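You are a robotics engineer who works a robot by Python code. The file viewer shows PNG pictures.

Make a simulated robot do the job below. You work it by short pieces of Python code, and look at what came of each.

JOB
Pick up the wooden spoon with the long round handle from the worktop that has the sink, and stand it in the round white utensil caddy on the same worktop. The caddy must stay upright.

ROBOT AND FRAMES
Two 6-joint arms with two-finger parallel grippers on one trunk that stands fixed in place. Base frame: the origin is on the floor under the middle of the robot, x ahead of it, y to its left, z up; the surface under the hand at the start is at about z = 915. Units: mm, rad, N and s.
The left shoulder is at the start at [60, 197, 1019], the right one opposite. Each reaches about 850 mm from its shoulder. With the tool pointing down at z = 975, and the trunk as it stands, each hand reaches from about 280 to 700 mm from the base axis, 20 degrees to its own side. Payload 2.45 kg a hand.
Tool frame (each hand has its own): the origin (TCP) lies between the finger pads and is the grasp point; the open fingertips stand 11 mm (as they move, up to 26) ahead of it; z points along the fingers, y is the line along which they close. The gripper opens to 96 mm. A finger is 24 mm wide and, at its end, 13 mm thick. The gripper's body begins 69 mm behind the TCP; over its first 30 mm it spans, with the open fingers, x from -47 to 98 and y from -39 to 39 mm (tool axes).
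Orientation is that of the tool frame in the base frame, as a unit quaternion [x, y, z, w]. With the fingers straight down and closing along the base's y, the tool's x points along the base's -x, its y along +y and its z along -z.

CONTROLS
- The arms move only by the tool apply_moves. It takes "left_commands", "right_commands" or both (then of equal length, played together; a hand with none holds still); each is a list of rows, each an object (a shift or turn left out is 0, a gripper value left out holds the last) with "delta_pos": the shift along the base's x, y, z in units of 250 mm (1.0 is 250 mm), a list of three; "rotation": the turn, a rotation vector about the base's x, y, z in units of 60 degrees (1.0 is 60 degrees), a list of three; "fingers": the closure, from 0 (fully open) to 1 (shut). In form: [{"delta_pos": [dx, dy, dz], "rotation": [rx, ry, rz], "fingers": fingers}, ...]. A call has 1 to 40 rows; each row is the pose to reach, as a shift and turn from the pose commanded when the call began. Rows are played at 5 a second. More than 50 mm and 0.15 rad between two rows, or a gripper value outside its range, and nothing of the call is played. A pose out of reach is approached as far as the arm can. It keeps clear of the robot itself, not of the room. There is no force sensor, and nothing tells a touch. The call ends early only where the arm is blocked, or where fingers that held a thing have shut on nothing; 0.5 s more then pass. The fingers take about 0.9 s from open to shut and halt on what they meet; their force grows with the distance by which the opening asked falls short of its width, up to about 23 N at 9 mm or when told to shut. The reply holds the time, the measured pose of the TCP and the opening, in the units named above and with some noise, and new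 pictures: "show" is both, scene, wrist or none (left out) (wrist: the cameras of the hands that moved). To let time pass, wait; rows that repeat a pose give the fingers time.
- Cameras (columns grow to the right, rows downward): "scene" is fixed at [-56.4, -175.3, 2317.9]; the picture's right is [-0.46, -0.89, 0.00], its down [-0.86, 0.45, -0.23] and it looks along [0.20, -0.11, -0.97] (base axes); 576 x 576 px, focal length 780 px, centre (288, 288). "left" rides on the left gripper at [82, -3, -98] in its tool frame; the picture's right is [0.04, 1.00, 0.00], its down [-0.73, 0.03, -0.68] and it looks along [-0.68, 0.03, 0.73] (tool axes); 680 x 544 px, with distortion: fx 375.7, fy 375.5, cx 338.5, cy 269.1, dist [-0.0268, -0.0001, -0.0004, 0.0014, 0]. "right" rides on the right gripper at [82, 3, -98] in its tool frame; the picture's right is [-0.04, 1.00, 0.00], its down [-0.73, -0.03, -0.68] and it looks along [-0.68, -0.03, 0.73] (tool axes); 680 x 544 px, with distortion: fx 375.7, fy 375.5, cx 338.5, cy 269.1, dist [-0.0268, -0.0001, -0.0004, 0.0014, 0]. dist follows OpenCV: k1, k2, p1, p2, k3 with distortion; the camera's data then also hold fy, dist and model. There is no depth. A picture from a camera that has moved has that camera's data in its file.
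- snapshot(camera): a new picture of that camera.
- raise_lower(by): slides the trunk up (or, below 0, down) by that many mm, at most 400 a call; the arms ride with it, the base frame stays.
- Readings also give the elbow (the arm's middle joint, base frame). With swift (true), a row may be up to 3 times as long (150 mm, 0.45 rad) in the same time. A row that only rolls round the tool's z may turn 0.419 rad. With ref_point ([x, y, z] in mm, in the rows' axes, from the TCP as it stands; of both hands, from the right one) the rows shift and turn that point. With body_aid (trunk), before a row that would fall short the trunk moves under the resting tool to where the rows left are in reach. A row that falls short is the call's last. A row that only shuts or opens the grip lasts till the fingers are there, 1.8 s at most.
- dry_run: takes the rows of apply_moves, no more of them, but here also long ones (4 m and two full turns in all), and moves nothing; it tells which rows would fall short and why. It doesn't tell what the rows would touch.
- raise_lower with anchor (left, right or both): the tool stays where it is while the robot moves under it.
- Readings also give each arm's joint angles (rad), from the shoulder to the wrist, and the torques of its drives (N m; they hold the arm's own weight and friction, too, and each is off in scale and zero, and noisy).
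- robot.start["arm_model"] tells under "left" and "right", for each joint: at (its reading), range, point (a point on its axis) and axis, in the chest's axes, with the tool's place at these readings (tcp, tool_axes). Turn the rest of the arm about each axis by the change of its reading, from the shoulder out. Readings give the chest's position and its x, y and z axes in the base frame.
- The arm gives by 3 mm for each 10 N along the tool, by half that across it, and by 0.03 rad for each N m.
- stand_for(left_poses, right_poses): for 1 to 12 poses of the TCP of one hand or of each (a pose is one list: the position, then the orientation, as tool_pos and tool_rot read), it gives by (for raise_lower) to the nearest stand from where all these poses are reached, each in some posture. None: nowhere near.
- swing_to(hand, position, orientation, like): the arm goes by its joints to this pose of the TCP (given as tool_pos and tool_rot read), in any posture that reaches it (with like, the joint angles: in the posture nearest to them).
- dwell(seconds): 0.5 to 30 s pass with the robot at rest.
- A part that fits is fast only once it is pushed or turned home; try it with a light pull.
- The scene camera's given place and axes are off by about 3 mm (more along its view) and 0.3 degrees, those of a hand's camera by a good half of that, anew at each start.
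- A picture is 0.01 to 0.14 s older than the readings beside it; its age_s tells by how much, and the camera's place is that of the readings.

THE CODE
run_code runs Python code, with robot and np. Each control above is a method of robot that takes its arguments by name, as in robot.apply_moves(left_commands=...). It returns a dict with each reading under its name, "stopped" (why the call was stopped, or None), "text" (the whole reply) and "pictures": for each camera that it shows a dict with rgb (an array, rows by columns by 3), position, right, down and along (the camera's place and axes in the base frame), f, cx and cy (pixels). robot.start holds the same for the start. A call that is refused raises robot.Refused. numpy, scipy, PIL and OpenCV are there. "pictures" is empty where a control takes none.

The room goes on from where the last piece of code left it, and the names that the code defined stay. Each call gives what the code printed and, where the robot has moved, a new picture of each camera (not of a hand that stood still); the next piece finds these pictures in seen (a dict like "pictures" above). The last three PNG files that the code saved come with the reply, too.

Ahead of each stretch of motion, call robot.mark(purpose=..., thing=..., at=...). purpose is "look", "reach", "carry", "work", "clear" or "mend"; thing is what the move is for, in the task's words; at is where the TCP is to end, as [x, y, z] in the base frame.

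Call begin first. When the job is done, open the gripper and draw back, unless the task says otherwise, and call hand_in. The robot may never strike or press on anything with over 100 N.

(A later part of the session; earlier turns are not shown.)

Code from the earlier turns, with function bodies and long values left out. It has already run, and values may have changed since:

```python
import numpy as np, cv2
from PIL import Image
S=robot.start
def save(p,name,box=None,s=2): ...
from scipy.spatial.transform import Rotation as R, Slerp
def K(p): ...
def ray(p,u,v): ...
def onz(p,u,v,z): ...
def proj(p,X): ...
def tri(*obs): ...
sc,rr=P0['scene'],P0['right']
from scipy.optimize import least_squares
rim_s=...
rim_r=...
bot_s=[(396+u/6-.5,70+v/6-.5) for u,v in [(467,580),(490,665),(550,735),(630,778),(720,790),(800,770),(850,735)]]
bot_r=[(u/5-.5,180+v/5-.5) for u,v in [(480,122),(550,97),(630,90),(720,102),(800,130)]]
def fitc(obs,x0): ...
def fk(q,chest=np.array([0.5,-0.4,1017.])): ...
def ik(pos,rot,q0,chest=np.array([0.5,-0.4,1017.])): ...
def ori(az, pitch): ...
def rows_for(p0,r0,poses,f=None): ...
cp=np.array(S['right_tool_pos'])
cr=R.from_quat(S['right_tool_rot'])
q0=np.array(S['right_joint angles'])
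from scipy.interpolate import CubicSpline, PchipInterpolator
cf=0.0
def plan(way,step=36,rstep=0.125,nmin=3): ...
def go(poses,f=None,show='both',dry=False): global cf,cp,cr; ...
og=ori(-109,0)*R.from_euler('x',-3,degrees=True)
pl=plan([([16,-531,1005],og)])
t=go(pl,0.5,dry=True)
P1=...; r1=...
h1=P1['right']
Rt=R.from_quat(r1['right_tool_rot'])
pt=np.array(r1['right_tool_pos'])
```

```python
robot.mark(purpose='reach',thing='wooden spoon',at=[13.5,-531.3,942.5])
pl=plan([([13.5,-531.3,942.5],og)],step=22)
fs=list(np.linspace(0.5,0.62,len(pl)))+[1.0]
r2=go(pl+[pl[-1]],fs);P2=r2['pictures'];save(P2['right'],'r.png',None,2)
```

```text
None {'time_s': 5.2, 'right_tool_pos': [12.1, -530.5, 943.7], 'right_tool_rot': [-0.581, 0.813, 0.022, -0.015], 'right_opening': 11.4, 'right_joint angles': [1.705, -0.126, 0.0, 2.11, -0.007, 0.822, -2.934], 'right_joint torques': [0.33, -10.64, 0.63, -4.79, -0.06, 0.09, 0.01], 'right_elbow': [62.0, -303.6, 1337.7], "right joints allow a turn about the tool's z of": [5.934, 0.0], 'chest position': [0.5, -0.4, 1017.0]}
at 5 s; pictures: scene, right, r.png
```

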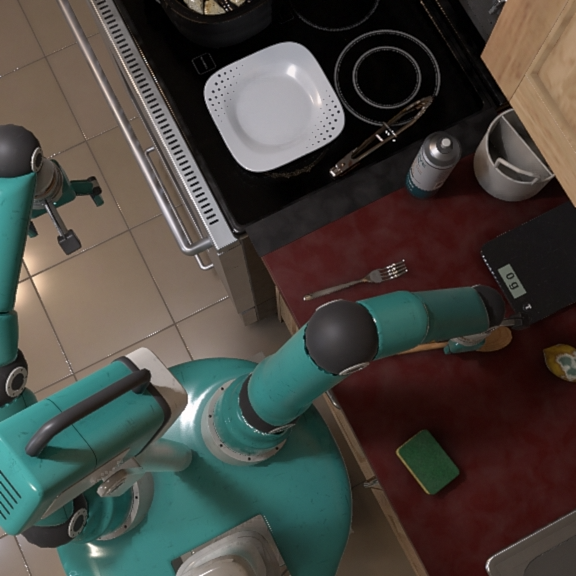

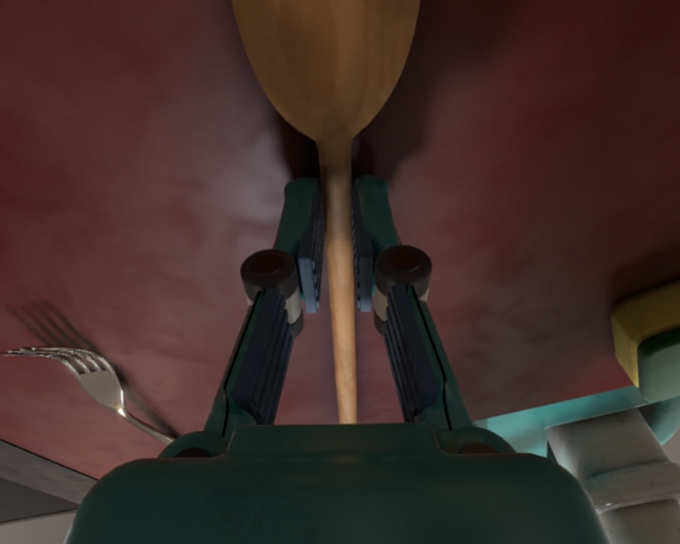

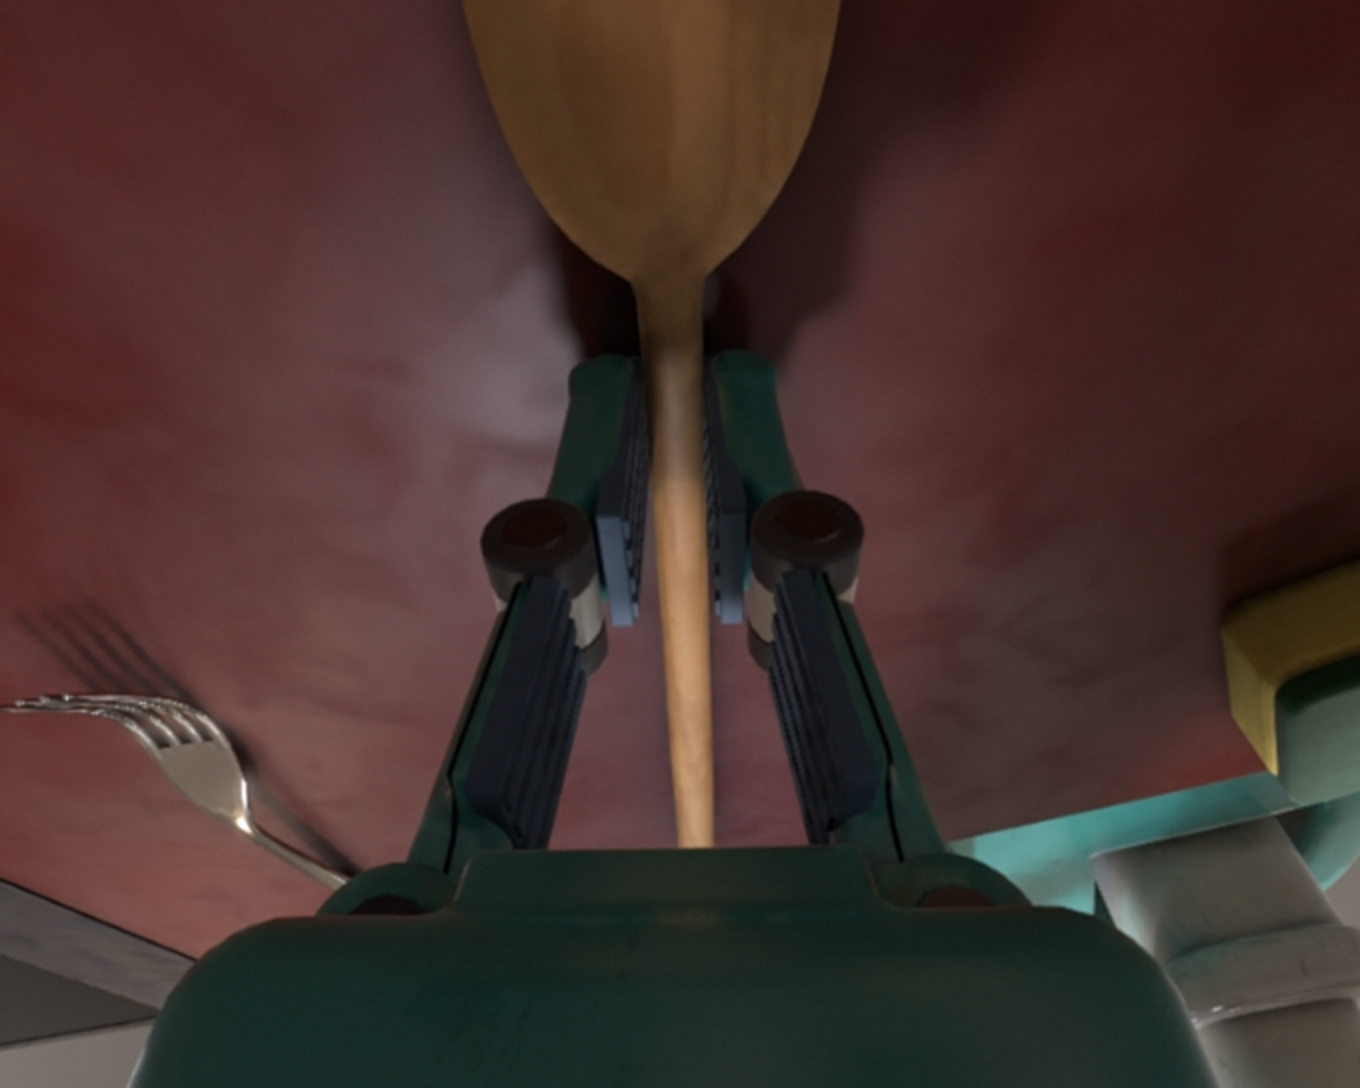

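```python
h2=P2['right']
print('neck',tri((h1,331.5,78.5),(h2,334.7,139.5)))
Rt=R.from_quat(r2['right_tool_rot']);pt=np.array(r2['right_tool_pos'])
Et=Rt.inv().apply(np.array([71.5,-353.5,922.5])-pt);Tt=Rt.inv().apply(onz(sc,512,334.5,932)-pt);print('end',Et,'tip',Tt)
print('backsplash foot',onz(rr,41,382,915))
print('can shoulder',tri((sc,396+275/6,70+485/6),(rr,280,410)))
print('far handle',onz(rr,46,324,1019),onz(rr,25,351,1050),onz(rr,78,388,1050))
Et=np.array([-187,0,21.]);Tt=np.array([122,0,12.])
def byE(E,o): return (np.array(E,float)-o.apply(Et),o)
def O(az,p,roll): return ori(az,p)*R.from_euler('z',roll,degrees=True)
def audit(pl,q):
    for p,o in pl:
        q,e=ik(p,o,q);J=fk(q)[2]
        print('q',np.delete(q,2),'E',(p+o.apply(Et)).round(),'tip',(p+o.apply(Tt)).round(),'cam',(p+o.apply([82,3,-98])).round(),'wr',J[5].round(),'el',J[3].round())
    return q
W3=byE([250,-783,1068],O(-82,60,45));print(W3[0])
sl=Slerp([0,1],R.concatenate([og,W3[1]]))
pl=plan([([16,-536,1010],sl(0.08)),([45,-640,1150],sl(0.55)),W3],step=36,rstep=0.11)
q=audit(pl,np.array(r2['right_joint angles']))
print(go(pl,dry=True))
audit([byE([256,-780,1020],O(-82,60,33)),byE([252,-770,970],O(-82,62,15)),byE([246,-758,925],O(-82,63,0))],q)
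```

```text
neck (array([   2.81, -559.82,  924.14]), [0.4, 0.4])
end [-186.67   -0.01   21.45] tip [120.94   0.75  11.61]
backsplash foot [  540.9  -1114.02   915.  ]
can shoulder (array([ 289.34, -641.61, 1098.15]), [4.4, 4.4])
far handle [ 261.75 -875.68 1019.  ] [ 263.1  -879.05 1050.  ] [ 329.49 -862.52 1050.  ]
[ 125.73 -848.86 1193.01]
q [ 1.71 -0.16  2.1   0.01  0.85 -2.94] E [  75. -355.  936.] tip [ -27. -647.  950.] cam [ -12. -608. 1060.] wr [  23. -531. 1182.] el [  63. -295. 1341.]
q [ 1.73 -0.23  2.06  0.04  0.92 -2.97] E [  78. -360.  964.] tip [ -27. -649.  988.] cam [ -13. -606. 1096.] wr [  21. -524. 1215.] el [  67. -273. 1347.]
q [ 1.76 -0.29  2.02  0.09  0.96 -2.99] E [  84. -368.  985.] tip [ -27. -654. 1026.] cam [ -14. -603. 1131.] wr [  19. -515. 1246.] el [  72. -252. 1350.]
q [ 1.78 -0.34  1.97  0.16  0.98 -3.02] E [  93. -387. 1004.] tip [ -26. -665. 1068.] cam [ -15. -606. 1168.] wr [  16. -507. 1275.] el [  77. -237. 1352.]
q [ 1.79 -0.36  1.9   0.21  0.99 -3.01] E [ 104. -414. 1023.] tip [ -24. -682. 1108.] cam [ -15. -614. 1203.] wr [  16. -507. 1301.] el [  79. -232. 1353.]
q [ 1.79 -0.36  1.82  0.26  0.98 -2.99] E [ 116. -447. 1039.] tip [ -21. -703. 1145.] cam [ -13. -626. 1233.] wr [  18. -512. 1322.] el [  78. -233. 1353.]
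q [ 1.77 -0.34  1.76  0.29  0.93 -2.96] E [ 129. -482. 1051.] tip [ -17. -724. 1175.] cam [ -10. -640. 1256.] wr [  21. -518. 1335.] el [  76. -237. 1352.]
q [ 1.74 -0.32  1.72  0.31  0.86 -2.93] E [ 143. -517. 1055.] tip [ -13. -744. 1195.] cam [  -6. -654. 1269.] wr [  25. -526. 1338.] el [  73. -243. 1352.]
q [ 1.7  -0.29  1.68  0.31  0.79 -2.88] E [ 156. -551. 1059.] tip [  -7. -766. 1210.] cam [  -0. -670. 1278.] wr [  32. -539. 1339.] el [  68. -254. 1350.]
q [ 1.66 -0.24  1.62  0.29  0.72 -2.82] E [ 170. -588. 1062.] tip [   0. -789. 1224.] cam [   7. -689. 1285.] wr [  40. -555. 1337.] el [  64. -269. 1348.]
q [ 1.61 -0.19  1.57  0.26  0.64 -2.76] E [ 186. -628. 1065.] tip [   9. -814. 1236.] cam [  16. -711. 1290.] wr [  50. -573. 1334.] el [  61. -286. 1343.]
q [ 1.56 -0.12  1.5   0.21  0.57 -2.68] E [ 203. -669. 1067.] tip [  19. -841. 1246.] cam [  27. -734. 1294.] wr [  62. -594. 1329.] el [  60. -307. 1337.]
q [ 1.52 -0.05  1.42  0.15  0.49 -2.59] E [ 221. -713. 1069.] tip [  30. -869. 1255.] cam [  38. -759. 1294.] wr [  76. -618. 1321.] el [  61. -331. 1328.]
q [ 1.47  0.04  1.32  0.07  0.42 -2.48] E [ 240. -759. 1069.] tip [  41. -899. 1260.] cam [  51. -786. 1292.] wr [  91. -645. 1310.] el [  65. -358. 1314.]
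q [ 1.46  0.09  1.26  0.02  0.39 -2.42] E [ 250. -783. 1068.] tip [  48. -914. 1262.] cam [  58. -801. 1290.] wr [  99. -659. 1304.] el [  68. -373. 1306.]
every row is in reach
q [ 1.35  0.14  1.29 -0.28  0.33 -2.33] E [ 256. -780. 1020.] tip [ 106. -924. 1249.] cam [ 110. -810. 1273.] wr [ 137. -664. 1277.] el [  77. -383. 1299.]
q [ 1.22  0.15  1.41 -0.95  0.27 -1.96] E [ 252. -770.  970.] tip [ 191. -912. 1238.] cam [ 182. -796. 1255.] wr [ 186. -649. 1243.] el [  89. -384. 1298.]
q [ 1.11  0.17  1.53 -1.59  0.33 -1.56] E [ 246. -758.  925.] tip [ 264. -889. 1204.] cam [ 245. -774. 1219.] wr [ 228. -628. 1202.] el [ 101. -387. 1294.]
at 5 s; pictures: scene
```

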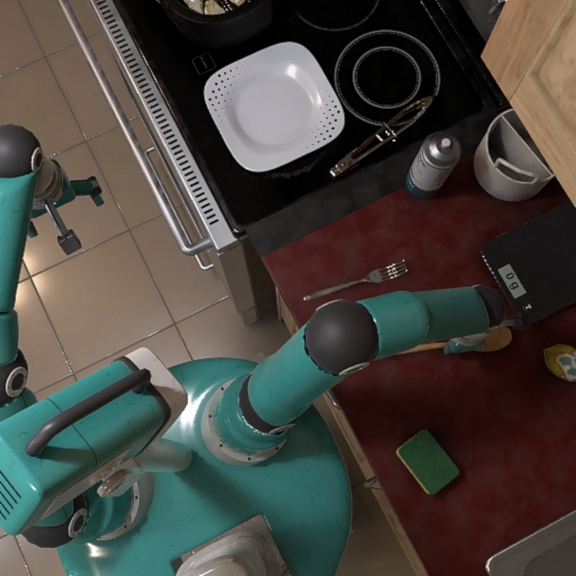

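```python
from PIL import ImageDraw
def gam(p,g=0.5): return (255*(p['rgb']/255.)**g).astype(np.uint8)
def overlay(p,name,lines,box=None,s=2,g=1.0):
    im=Image.fromarray(gam(p,g));box=box or (0,0,im.width,im.height);im=im.crop(box);im=im.resize((int(im.width*s),int(im.height*s)),Image.BICUBIC);D=ImageDraw.Draw(im)
    for pts,c in lines:
        uv=(proj(p,np.array(pts,float))+.5-box[:2])*s
        if len(uv)==1: D.ellipse([uv[0,0]-3,uv[0,1]-3,uv[0,0]+3,uv[0,1]+3],outline=c)
        else: D.line([tuple(x) for x in uv],fill=c,width=1)
    im.save(name)
L=lambda y,z,x1:[[x,y,z] for x in np.linspace(100,x1,12)]
overlay(rr,'a.png',[],(0,120,160,460),3.5,0.45)
overlay(rr,'b.png',[(L(-891,915,312),'yellow'),(L(-955,915,378),'cyan')],(0,120,160,460),3.5,0.45)
overlay(P2['scene'],'c.png',[(L(-891,915,312),'yellow'),(L(-955,915,378),'cyan')],(416,0,576,260),4.5,0.45)
o,d=ray(rr,40,384);print([o+d*(x-o[0])/d[0] for x in (312,378)]);o,d=ray(rr,27,384);print([o+d*(x-o[0])/d[0] for x in (312,378)])
```

```text
[array([ 312.  , -890.91, 1055.42]), array([ 378.  , -955.1 , 1016.05])]
[array([ 312.  , -905.06, 1055.34]), array([ 378.  , -972.13, 1015.95])]
at 5 s; pictures: a.png, b.png, c.png
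```

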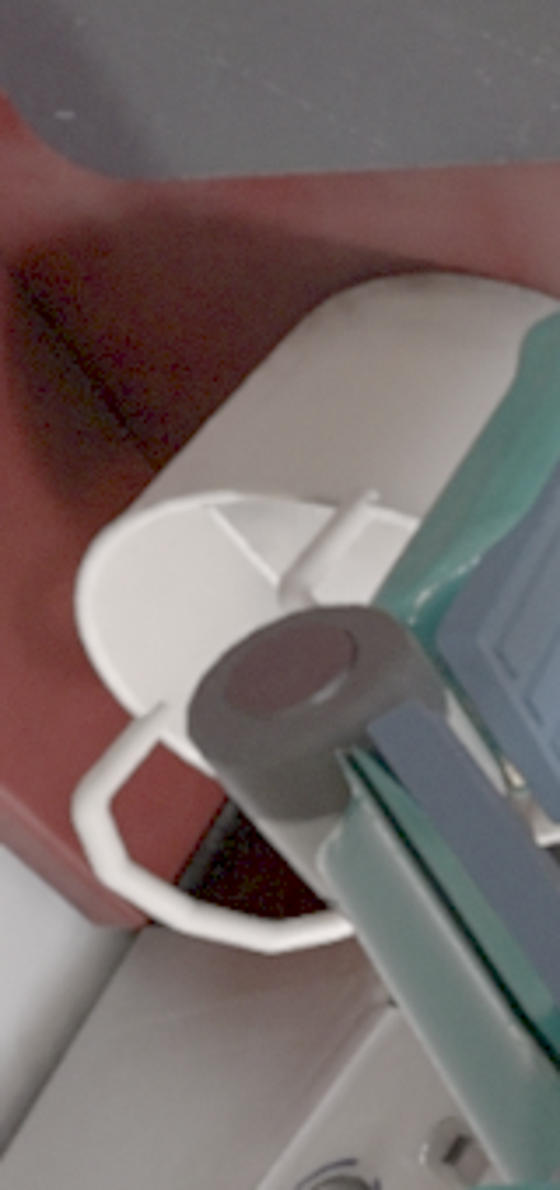

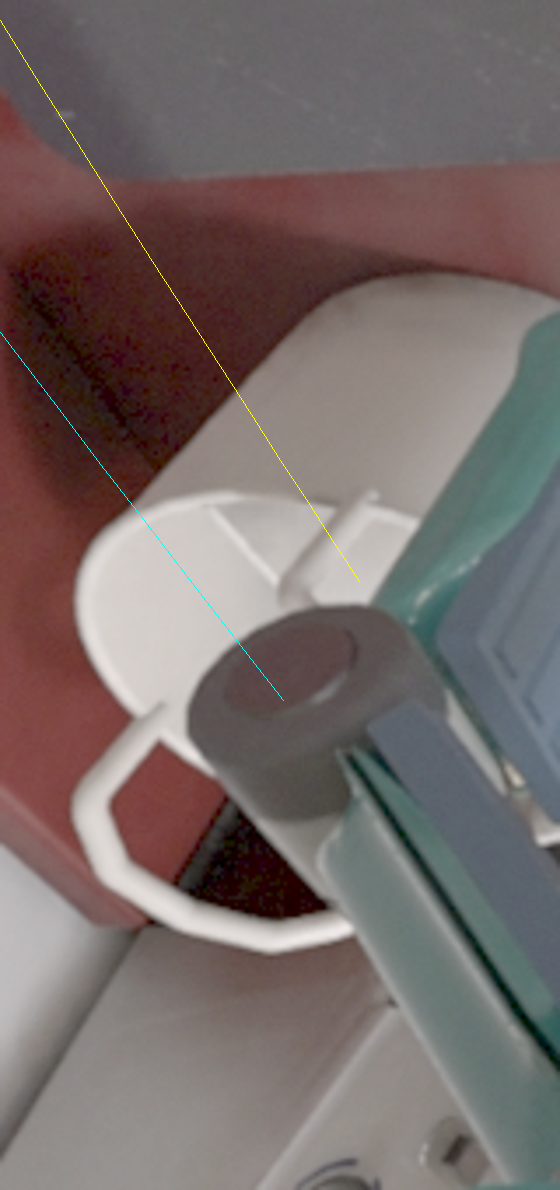

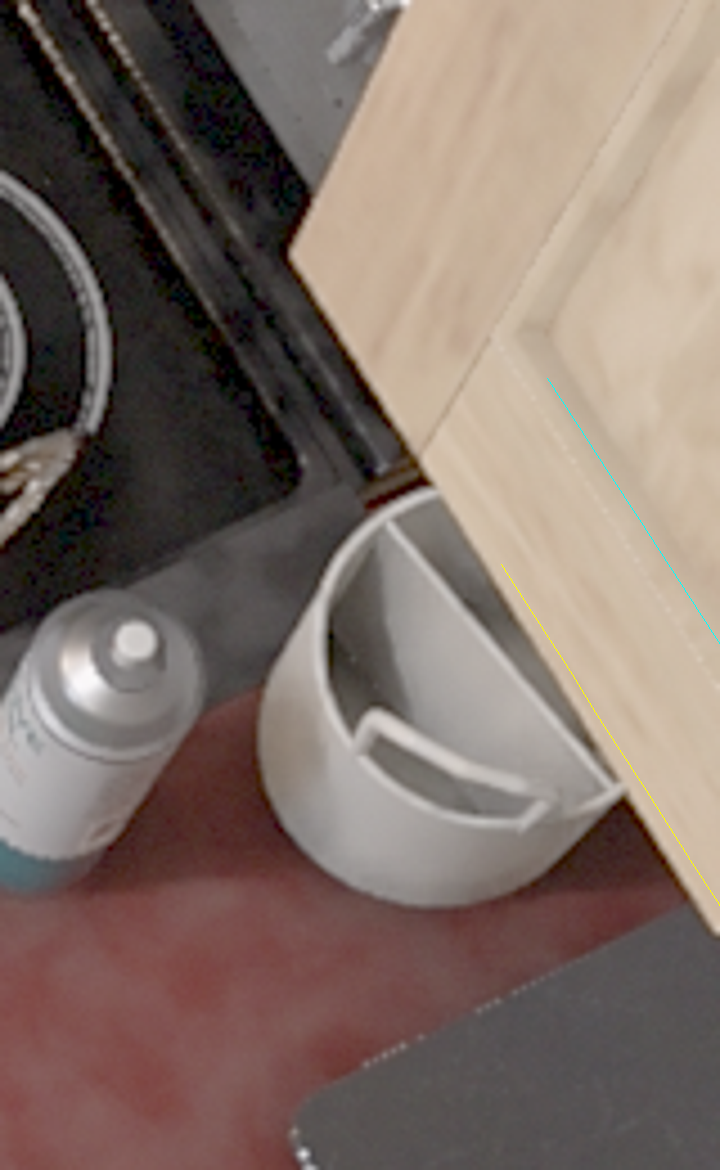

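```python
W3=byE([248,-782,1068],O(-82,63,48));print(W3[0])
sl=Slerp([0,1],R.concatenate([og,W3[1]]))
pl=plan([([22,-540,1010],sl(0.08)),([58,-650,1148],sl(0.55)),W3],step=36,rstep=0.11)
q=audit(pl,np.array(r2['right_joint angles']))
t=go(pl,dry=True);print(t)
if 'every row' in t:
    robot.mark(purpose='carry',thing='wooden spoon',at=[float(v) for v in W3[0]])
    r3=go(pl);P3=r3['pictures']
    def circ(c,r,z): return [[c[0]+r*np.cos(a),c[1]+r*np.sin(a),z] for a in np.linspace(0,2*np.pi,40)]
    def show(r):
        Rt=R.from_quat(r['right_tool_rot']);pt=np.array(r['right_tool_pos'])
        ls=[(circ((253,-811.5),70,1019.5),'yellow'),([[321,-807,1019.5],[183,-824.6,1019.5]],'yellow'),([pt+Rt.apply(Et)],'cyan'),([pt+Rt.apply([x,0,21]) for x in np.linspace(-187,0,8)],'cyan')]
        overlay(r['pictures']['right'],'r.png',ls,None,2,0.8);overlay(r['pictures']['scene'],'s.png',ls,(396,70,576,250),6,0.8)
    show(r3)
```

```text
[ 115.69 -839.07 1189.02]
q [ 1.71 -0.16  2.1   0.01  0.85 -2.94] E [  77. -356.  936.] tip [ -26. -647.  951.] cam [ -11. -608. 1060.] wr [  24. -531. 1182.] el [  63. -295. 1341.]
q [ 1.71 -0.23  2.05  0.04  0.93 -2.94] E [  83. -363.  964.] tip [ -23. -652.  990.] cam [  -9. -608. 1097.] wr [  25. -526. 1216.] el [  66. -273. 1346.]
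q [ 1.73 -0.29  2.01  0.08  0.96 -2.95] E [  93. -374.  985.] tip [ -20. -659. 1028.] cam [  -8. -608. 1133.] wr [  25. -518. 1246.] el [  70. -254. 1350.]
q [ 1.74 -0.33  1.96  0.14  0.97 -2.96] E [ 105. -396. 1003.] tip [ -17. -672. 1069.] cam [  -7. -611. 1169.] wr [  24. -512. 1275.] el [  73. -240. 1352.]
q [ 1.74 -0.35  1.89  0.2   0.96 -2.95] E [ 119. -425. 1021.] tip [ -14. -690. 1109.] cam [  -6. -620. 1203.] wr [  25. -512. 1299.] el [  74. -234. 1353.]
q [ 1.74 -0.35  1.82  0.24  0.94 -2.93] E [ 133. -459. 1037.] tip [ -11. -711. 1145.] cam [  -3. -633. 1232.] wr [  27. -517. 1319.] el [  73. -235. 1353.]
q [ 1.72 -0.33  1.76  0.27  0.89 -2.89] E [ 147. -496. 1048.] tip [  -7. -733. 1174.] cam [  -0. -647. 1253.] wr [  31. -523. 1330.] el [  71. -240. 1352.]
q [ 1.69 -0.31  1.73  0.29  0.8  -2.86] E [ 162. -534. 1053.] tip [  -3. -753. 1195.] cam [   3. -660. 1266.] wr [  35. -532. 1332.] el [  68. -247. 1351.]
q [ 1.65 -0.28  1.69  0.3   0.71 -2.81] E [ 176. -572. 1057.] tip [   2. -776. 1211.] cam [   9. -677. 1274.] wr [  42. -544. 1331.] el [  65. -258. 1350.]
q [ 1.61 -0.23  1.64  0.29  0.62 -2.76] E [ 192. -614. 1061.] tip [   8. -800. 1226.] cam [  15. -697. 1281.] wr [  50. -560. 1327.] el [  62. -274. 1346.]
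q [ 1.57 -0.17  1.59  0.28  0.52 -2.71] E [ 207. -659. 1064.] tip [  14. -826. 1239.] cam [  22. -719. 1285.] wr [  59. -580. 1320.] el [  60. -293. 1341.]
q [ 1.54 -0.09  1.52  0.24  0.41 -2.64] E [ 223. -706. 1067.] tip [  21. -854. 1248.] cam [  30. -744. 1286.] wr [  70. -603. 1311.] el [  60. -316. 1333.]
q [ 1.5  -0.01  1.44  0.19  0.31 -2.56] E [ 240. -756. 1068.] tip [  29. -884. 1255.] cam [  40. -771. 1283.] wr [  82. -629. 1298.] el [  62. -343. 1322.]
q [ 1.48  0.04  1.39  0.15  0.27 -2.5 ] E [ 248. -782. 1068.] tip [  33. -899. 1256.] cam [  45. -785. 1280.] wr [  88. -644. 1290.] el [  64. -358. 1314.]
every row is in reach
None {'time_s': 8.5, 'right_tool_pos': [116.0, -839.5, 1191.8], 'right_tool_rot': [-0.361, 0.773, -0.499, -0.153], 'right_opening': 11.4, 'right_joint angles': [1.485, 0.044, 0.0, 1.377, 0.147, 0.278, -2.498], 'right_joint torques': [-0.11, -16.14, 0.51, -7.46, 0.15, -1.32, -0.06], 'right_elbow': [63.2, -360.7, 1314.5], "right joints allow a turn about the tool's z of": [5.411, -0.524], 'chest position': [0.5, -0.5, 1017.0]}
at 8 s; pictures: scene, right, r.png, s.png
```

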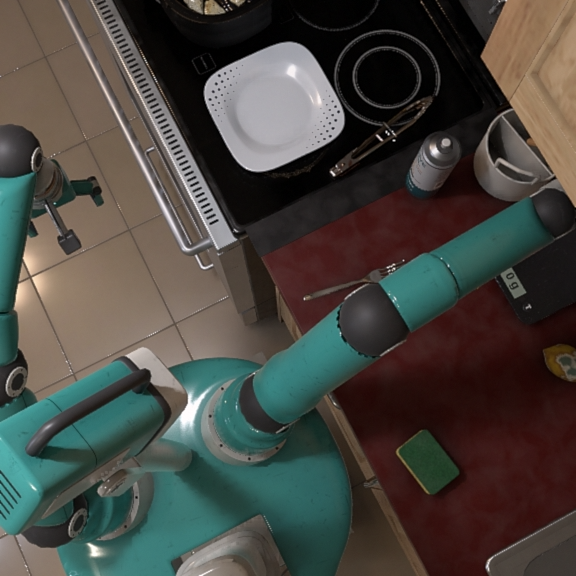

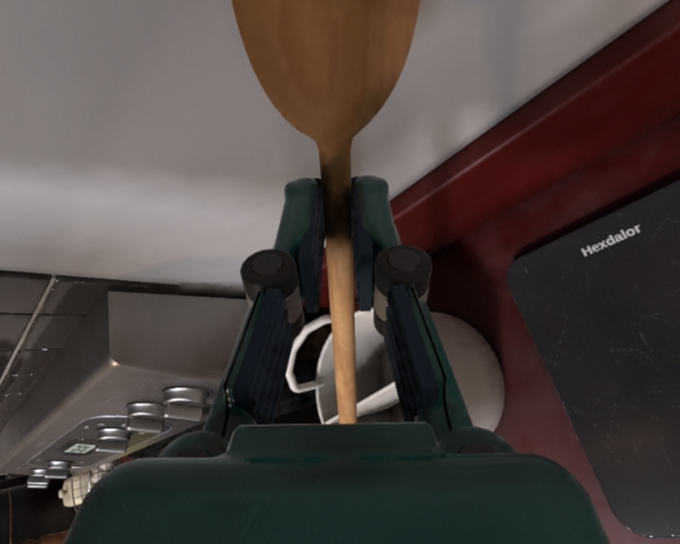

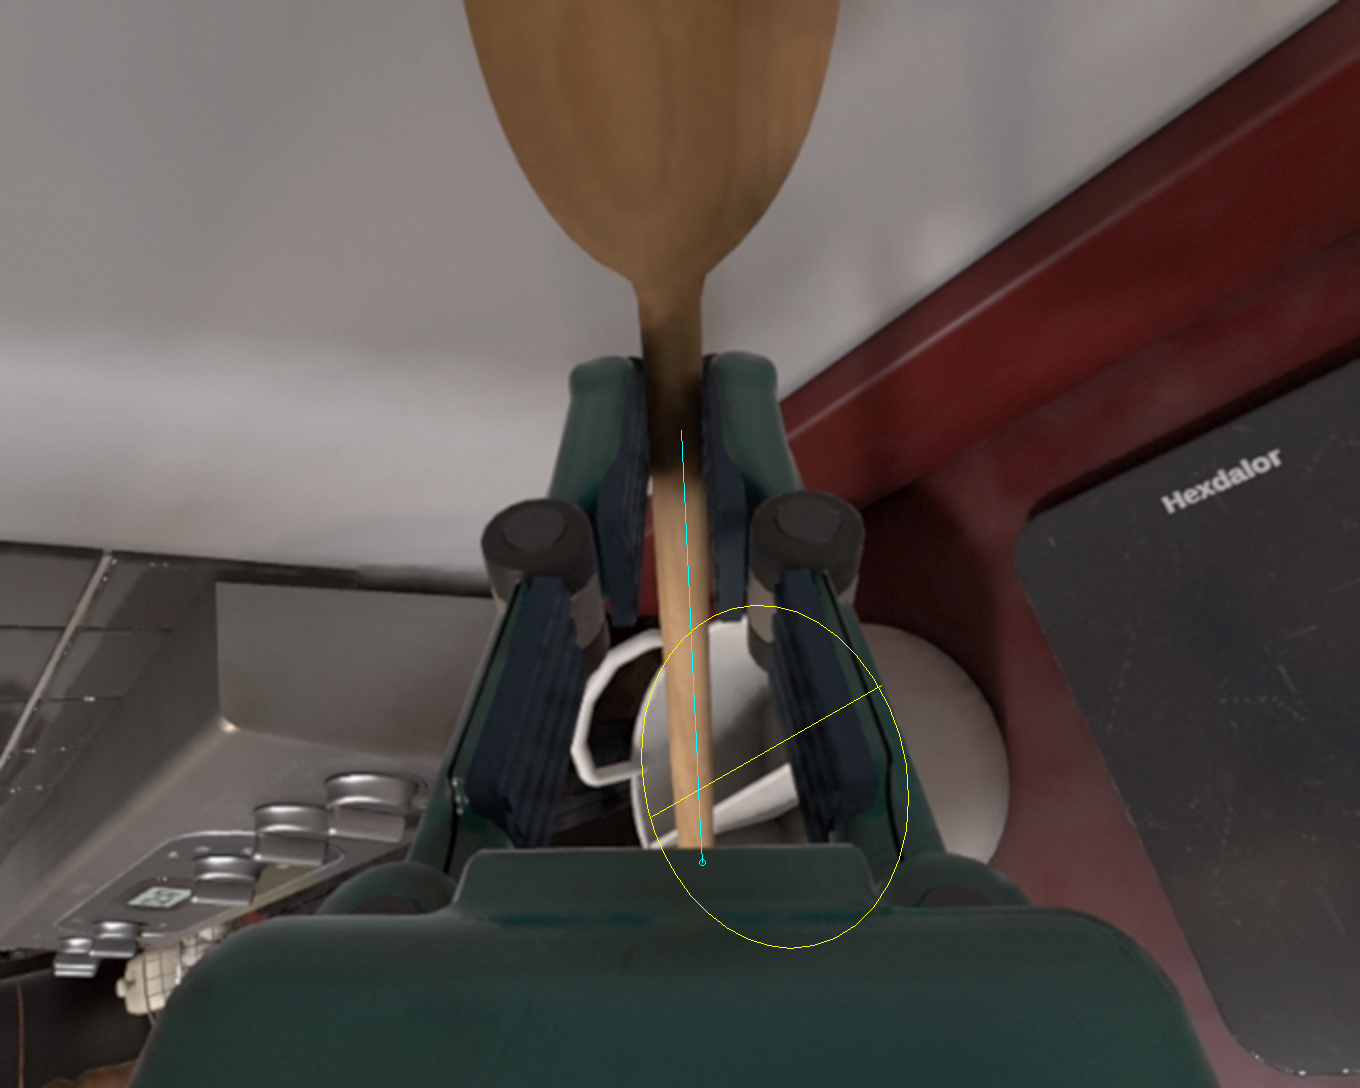

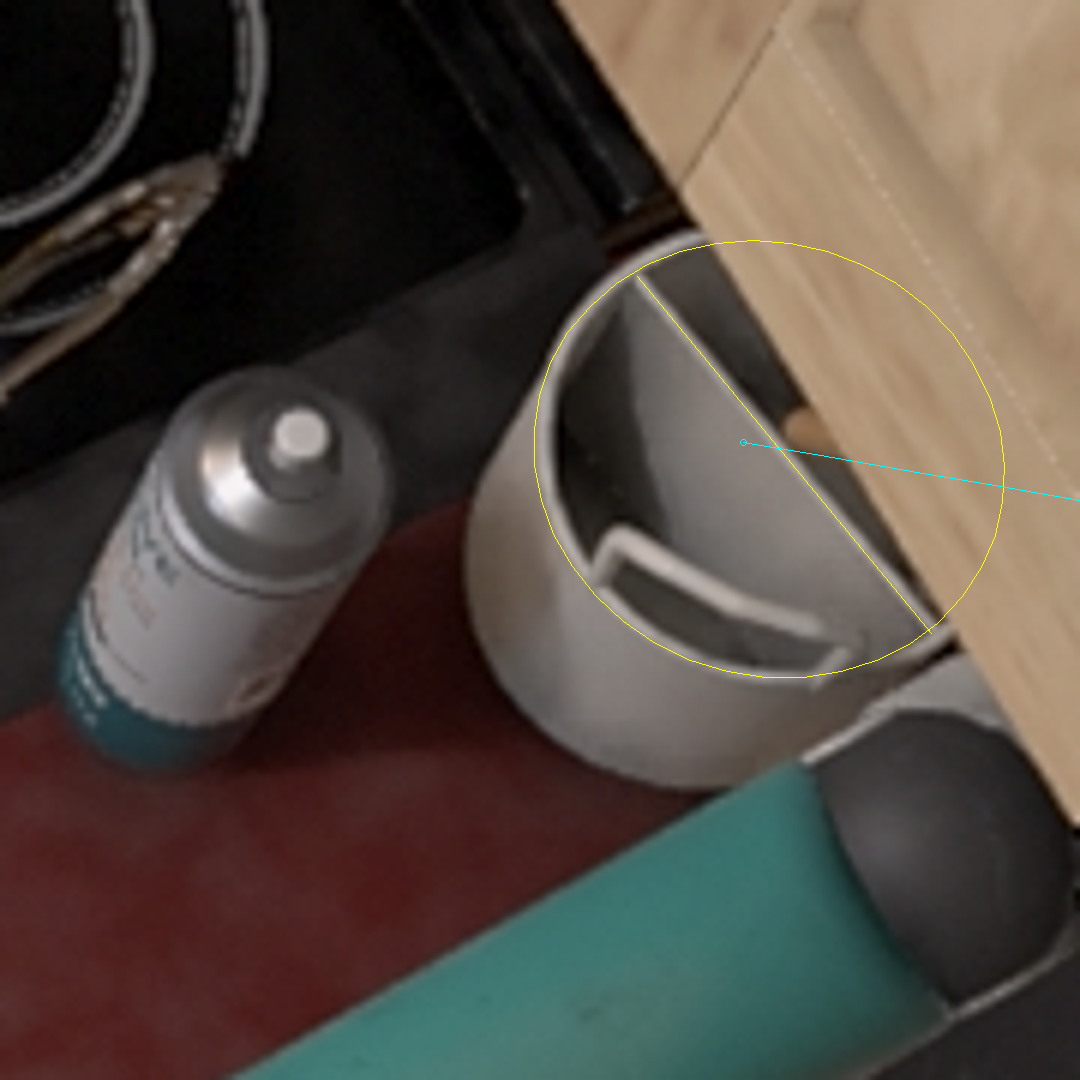

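```python
h3=P3['right'];s3=P3['scene']
overlay(h3,'a.png',[],(270,290,520,450),5,0.8)
H=lambda pts:[(u/2-.5,v/2-.5) for u,v in pts]
rim_3=H([(662,672),(645,700),(635,745),(634,790),(642,840),(715,626),(742,622)])
bot_3=H([(880,625),(930,640),(975,680),(1003,735),(1009,790),(1000,840)])
div_3=H([(650,846),(675,832),(718,808),(790,768)])
div_r=[(305/5-.5,180+428/5-.5),(395/5-.5,180+530/5-.5)]
div_s=[(396+638/6-.5,70+277/6-.5),(396+932/6-.5,70+634/6-.5)]
def rotcam(p,w):
    q=dict(p);r=R.from_rotvec(w)
    for k in('right','down','along'): q[k]=r.apply(p[k])
    return q
def f(x):
    s=rotcam(sc,x[7:10]/1000);a=rotcam(rr,x[10:13]/1000);b=rotcam(h3,x[13:16]/1000);out=[]
    for p,pts in[(s,rim_s),(a,rim_r),(b,rim_3)]: out+=[np.linalg.norm(onz(p,u,v,x[2])[:2]-x[:2])-x[3] for u,v in pts]
    for p,pts in[(s,bot_s),(a,bot_r),(b,bot_3)]: out+=[np.linalg.norm(onz(p,u,v,918)[:2]-x[:2])-x[4] for u,v in pts]
    n=np.array([-np.sin(x[5]),np.cos(x[5])])
    for p,pts in[(s,div_s),(a,div_r),(b,div_3)]: out+=[(onz(p,u,v,x[2]-x[16])[:2]-x[:2])@n-x[6] for u,v in pts]
    return np.r_[out,x[7:10]/5,x[10:16]/5,x[16]/3]
res=least_squares(f,np.r_[250,-805,1019,70,68,0.13,0,np.zeros(10)]);print(res.x,np.std(res.fun));print(res.fun)
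Rt=R.from_quat(r3['right_tool_rot']);pt=np.array(r3['right_tool_pos']);E=pt+Rt.apply(Et);print('E model',E)
s_=rotcam(sc,res.x[7:10]/1000)
print('E scene',onz(s_,396+786/6-.5,70+427/6-.5,E[2]),onz(sc,396+786/6-.5,70+427/6-.5,E[2]))
print('far handle corner',tri((h3,292,390),(rr,99,385)))
print([onz(h3,u,v,1019) for u,v in div_3],[onz(rr,u,v,1019) for u,v in div_r])
print(np.abs(h3['rgb'][:140,220:430].astype(int)-h2['rgb'][:140,220:430]).mean())
im=np.concatenate([gam(h2,.7)[0:430,220:440],gam(h3,.7)[0:430,220:440]],1);save(im,'b.png',None,3)
```

```text
[ 253.46 -806.12 1019.36   72.21   70.97    0.13    0.88    5.63    0.66    3.93    1.26    3.22    4.82   -0.39    9.22   -4.6    -0.28] 0.7320655999998392
[-0.31  0.03 -0.09 -0.61 -1.64 -0.67  0.13  1.64  1.37 -0.67 -0.44 -0.34  0.9   0.04  0.54  0.95  0.26 -0.4  -0.15  0.16 -0.16  0.33  0.   -0.43 -0.27 -0.79  0.95  0.45  0.6   1.57 -0.8  -2.15  0.17
  0.41 -0.32 -0.54 -0.38 -0.34 -0.86 -0.09 -0.37 -0.38 -0.42 -0.98  0.84  1.48  1.13  0.64 -0.26  0.27 -0.09  0.08  0.01 -0.03  0.13  0.04 -0.05 -0.07  1.13  0.13  0.79  0.25  0.64  0.96 -0.08  1.84
 -0.92 -0.09]
E model [ 248.12 -782.22 1070.66]
E scene [ 247.18 -785.48 1070.66] [ 246.48 -795.5  1070.66]
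far handle corner (array([ 314.94, -828.03, 1057.72]), [2.2, 2.2])
[array([ 328.13, -794.63, 1019.  ]), array([ 309.48, -797.27, 1019.  ]), array([ 279.77, -801.43, 1019.  ]), array([ 235.73, -807.48, 1019.  ])] [array([ 185.63, -817.34, 1019.  ]), array([ 210.07, -814.32, 1019.  ])]
28.766632653061226
at 8 s; pictures: a.png, b.png
```

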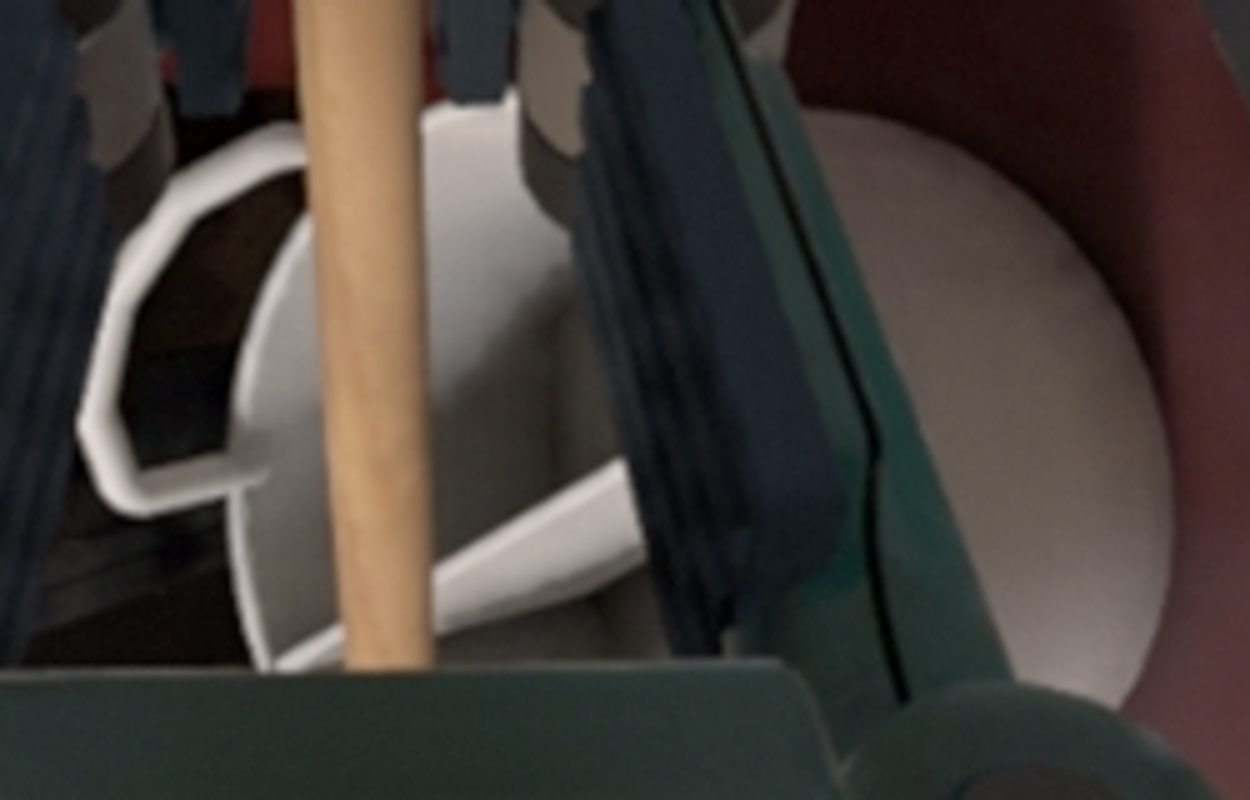

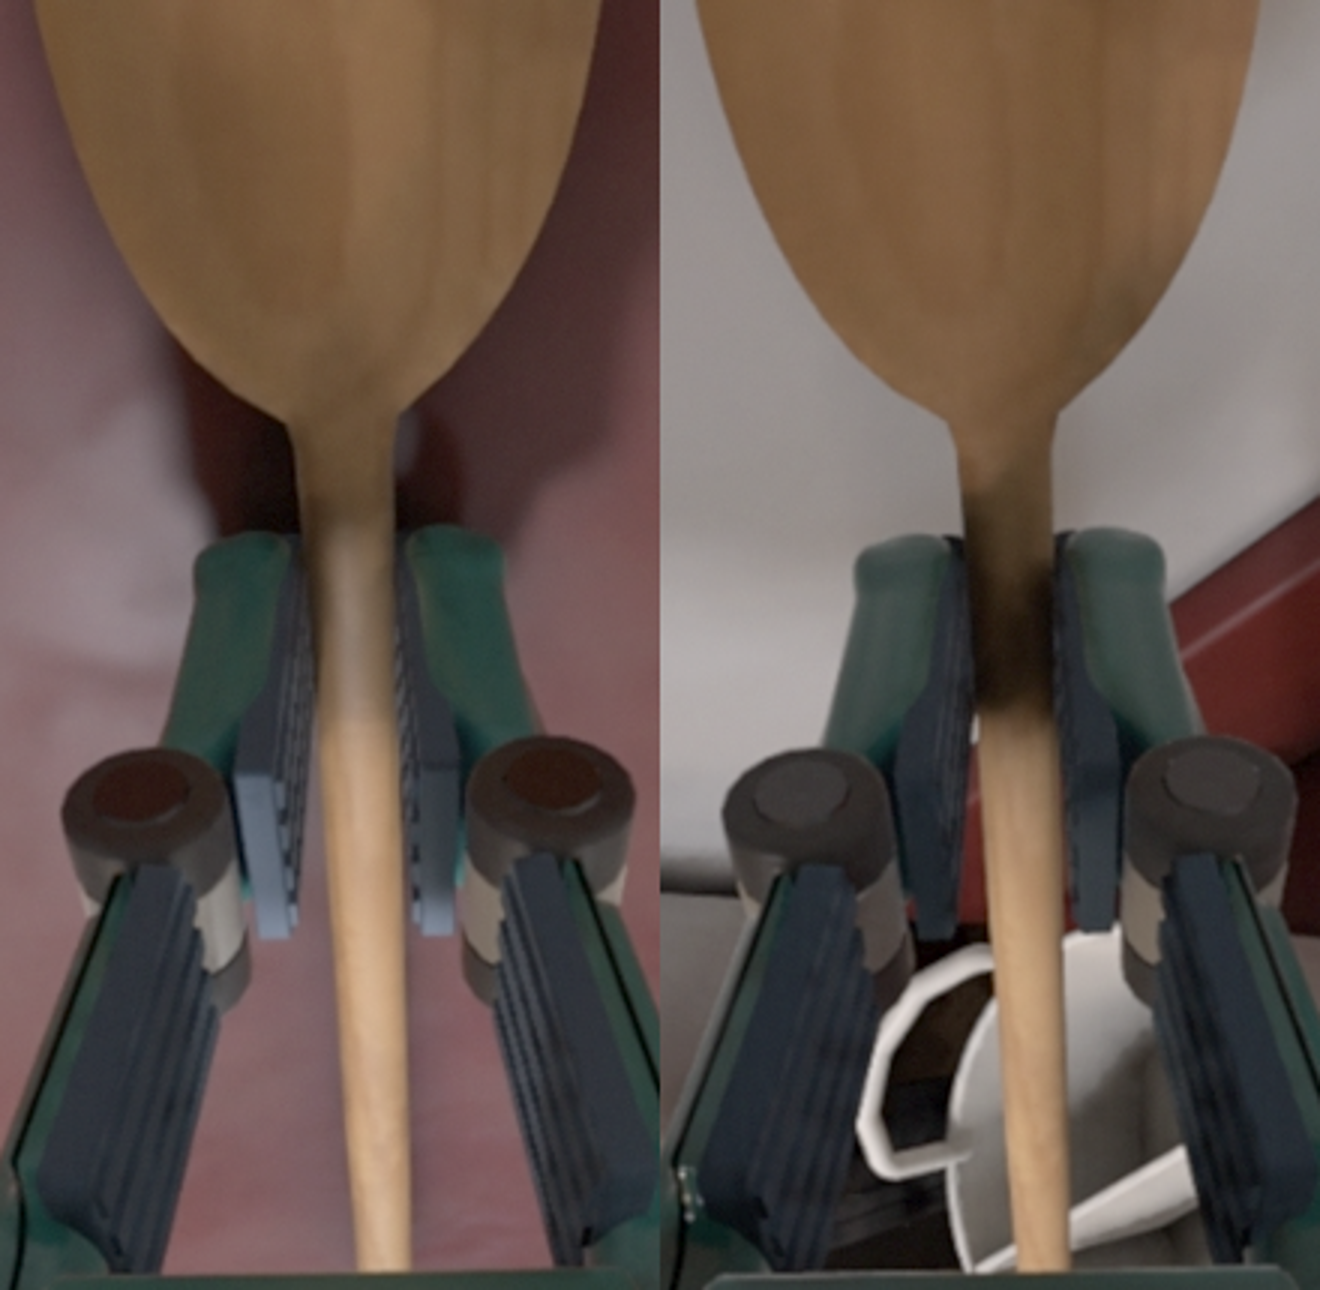

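```python
C=np.array([253.5,-805.]);n=np.array([-np.sin(.13),np.cos(.13)]);tt=np.array([n[1],-n[0]])
b=rotcam(h3,res.x[13:16]/1000)
for u,v in [(553,380),(556,440),(598,610)]:
  for cam in (b,h3):
    o,d=ray(cam,270+u/5-.5,290+v/5-.5);s=np.roots([d[:2]@d[:2],2*d[:2]@(o[:2]-C),(o[:2]-C)@(o[:2]-C)-69**2]).max();print('floor',o+s*d)
def EE(a,bb,z): return np.r_[C+a*n+bb*tt,z]
way=[byE(EE(31,4,1020),O(-81,63,35)),byE(EE(43,3,970),O(-79,64,17)),byE(EE(56,0,934),O(-78,65,3))]
pl=plan(way,step=22,rstep=0.075)
q=audit(pl,np.array(r3['right_joint angles']))
for p,o in pl:
    e=p+o.apply(Et);ax=o.apply([1,0,0]);f_=lambda z:(e+ax*(z-e[2])/ax[2])[:2]-C
    print(round(e[2]),'rim n,t',round(f_(1019)@n),round(f_(1019)@tt),'loop r',round(np.linalg.norm(f_(1058))))
print(go(pl,dry=True))
```

```text
floor [ 312.53 -840.73  921.93]
floor [ 313.62 -838.86  927.66]
floor [ 318.5  -828.15  919.61]
floor [ 319.13 -826.32  925.91]
floor [ 320.88 -790.12  919.9 ]
floor [ 320.54 -788.66  927.21]
q [ 1.47  0.05  1.4   0.1   0.25 -2.49] E [ 249. -781. 1060.] tip [  42. -901. 1255.] cam [  53. -787. 1278.] wr [  94. -644. 1286.] el [  65. -360. 1314.]
q [ 1.43  0.06  1.41 -0.02  0.23 -2.45] E [ 252. -778. 1044.] tip [  62. -904. 1253.] cam [  70. -789. 1275.] wr [ 106. -645. 1278.] el [  68. -362. 1312.]
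q [ 1.4   0.07  1.42 -0.15  0.21 -2.39] E [ 253. -775. 1029.] tip [  82. -906. 1251.] cam [  86. -791. 1271.] wr [ 117. -646. 1271.] el [  70. -365. 1310.]
q [ 1.37  0.08  1.43 -0.29  0.19 -2.31] E [ 254. -773. 1015.] tip [ 102. -907. 1249.] cam [ 103. -792. 1268.] wr [ 128. -646. 1264.] el [  72. -367. 1309.]
q [ 1.34  0.08  1.45 -0.46  0.18 -2.22] E [ 254. -771. 1003.] tip [ 122. -907. 1247.] cam [ 120. -791. 1264.] wr [ 139. -644. 1257.] el [  74. -369. 1308.]
q [ 1.31  0.09  1.47 -0.65  0.17 -2.11] E [ 253. -768.  992.] tip [ 142. -905. 1246.] cam [ 137. -789. 1261.] wr [ 149. -642. 1251.] el [  77. -370. 1307.]
q [ 1.28  0.09  1.49 -0.85  0.16 -1.97] E [ 252. -765.  981.] tip [ 163. -902. 1244.] cam [ 153. -787. 1258.] wr [ 159. -639. 1245.] el [  79. -370. 1307.]
q [ 1.26  0.1   1.51 -1.06  0.16 -1.83] E [ 251. -762.  971.] tip [ 183. -899. 1240.] cam [ 170. -783. 1253.] wr [ 169. -636. 1238.] el [  81. -371. 1306.]
q [ 1.23  0.1   1.53 -1.32  0.17 -1.64] E [ 250. -760.  960.] tip [ 204. -894. 1235.] cam [ 187. -778. 1247.] wr [ 180. -631. 1230.] el [  83. -372. 1306.]
q [ 1.19  0.1   1.57 -1.56  0.19 -1.47] E [ 248. -756.  950.] tip [ 225. -886. 1229.] cam [ 205. -771. 1240.] wr [ 191. -625. 1221.] el [  86. -372. 1306.]
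q [ 1.16  0.11  1.61 -1.76  0.22 -1.34] E [ 247. -752.  939.] tip [ 245. -877. 1222.] cam [ 222. -763. 1232.] wr [ 202. -618. 1211.] el [  88. -371. 1306.]
q [ 1.15  0.11  1.62 -1.84  0.24 -1.29] E [ 246. -749.  934.] tip [ 256. -872. 1217.] cam [ 231. -759. 1228.] wr [ 207. -614. 1206.] el [  89. -371. 1305.]
1060 rim n,t 46 46 loop r 25
1044 rim n,t 40 26 loop r 23
1029 rim n,t 35 12 loop r 26
1015 rim n,t 30 2 loop r 28
1003 rim n,t 26 -5 loop r 30
992 rim n,t 23 -9 loop r 29
981 rim n,t 21 -12 loop r 28
971 rim n,t 18 -12 loop r 25
960 rim n,t 16 -11 loop r 21
950 rim n,t 15 -9 loop r 15
939 rim n,t 16 -5 loop r 7
934 rim n,t 16 -2 loop r 3
every row is in reach
at 8 s; pictures: scene
```

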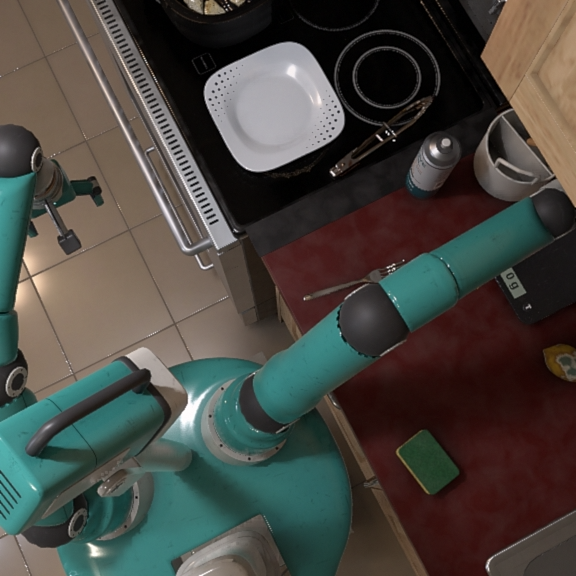

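```python
way=[byE(EE(31,4,1020),O(-81,62,35)),byE(EE(44,3,970),O(-79,63,17)),byE(EE(56,0,925),O(-78,64.5,2.5))]
pl=plan(way,step=22,rstep=0.075)
t=go(pl,dry=True);print(t)
if 'every row' in t:
    robot.mark(purpose='carry',thing='wooden spoon',at=[float(v) for v in way[-1][0]])
    r4=go(pl);P4=r4['pictures']
    def show(r,sp=True):
        Rt=R.from_quat(r['right_tool_rot']);pt=np.array(r['right_tool_pos']);print('E',pt+Rt.apply(Et),'cmd',cp)
        ls=[(circ(C,71,1019.5),'yellow'),([EE(0,-70,1019.5),EE(0,70,1019.5)],'yellow')]
        if sp: ls+=[([pt+Rt.apply(Et)],'cyan')]
        overlay(r['pictures']['right'],'r.png',ls,None,2,0.8);overlay(rotcam(r['pictures']['scene'],res.x[7:10]/1000),'s.png',ls,(396,70,576,250),6,0.8)
    show(r4)
```

```text
every row is in reach
None {'time_s': 11.6, 'right_tool_pos': [250.7, -811.4, 1104.5], 'right_tool_rot': [0.646, -0.547, 0.421, 0.325], 'right_opening': 11.4, 'right_joint angles': [1.148, 0.12, 0.0, 1.621, -1.836, 0.241, -1.3], 'right_joint torques': [-0.96, -16.12, 0.75, -7.43, -0.23, 0.36, -0.06], 'right_elbow': [91.5, -373.7, 1303.7], "right joints allow a turn about the tool's z of": [4.363, -1.745], 'chest position': [0.6, -0.5, 1017.0]}
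E [ 245.96 -748.87  927.08] cmd [ 251.04 -811.3  1102.66]
at 12 s; pictures: scene, right, r.png, s.png
```

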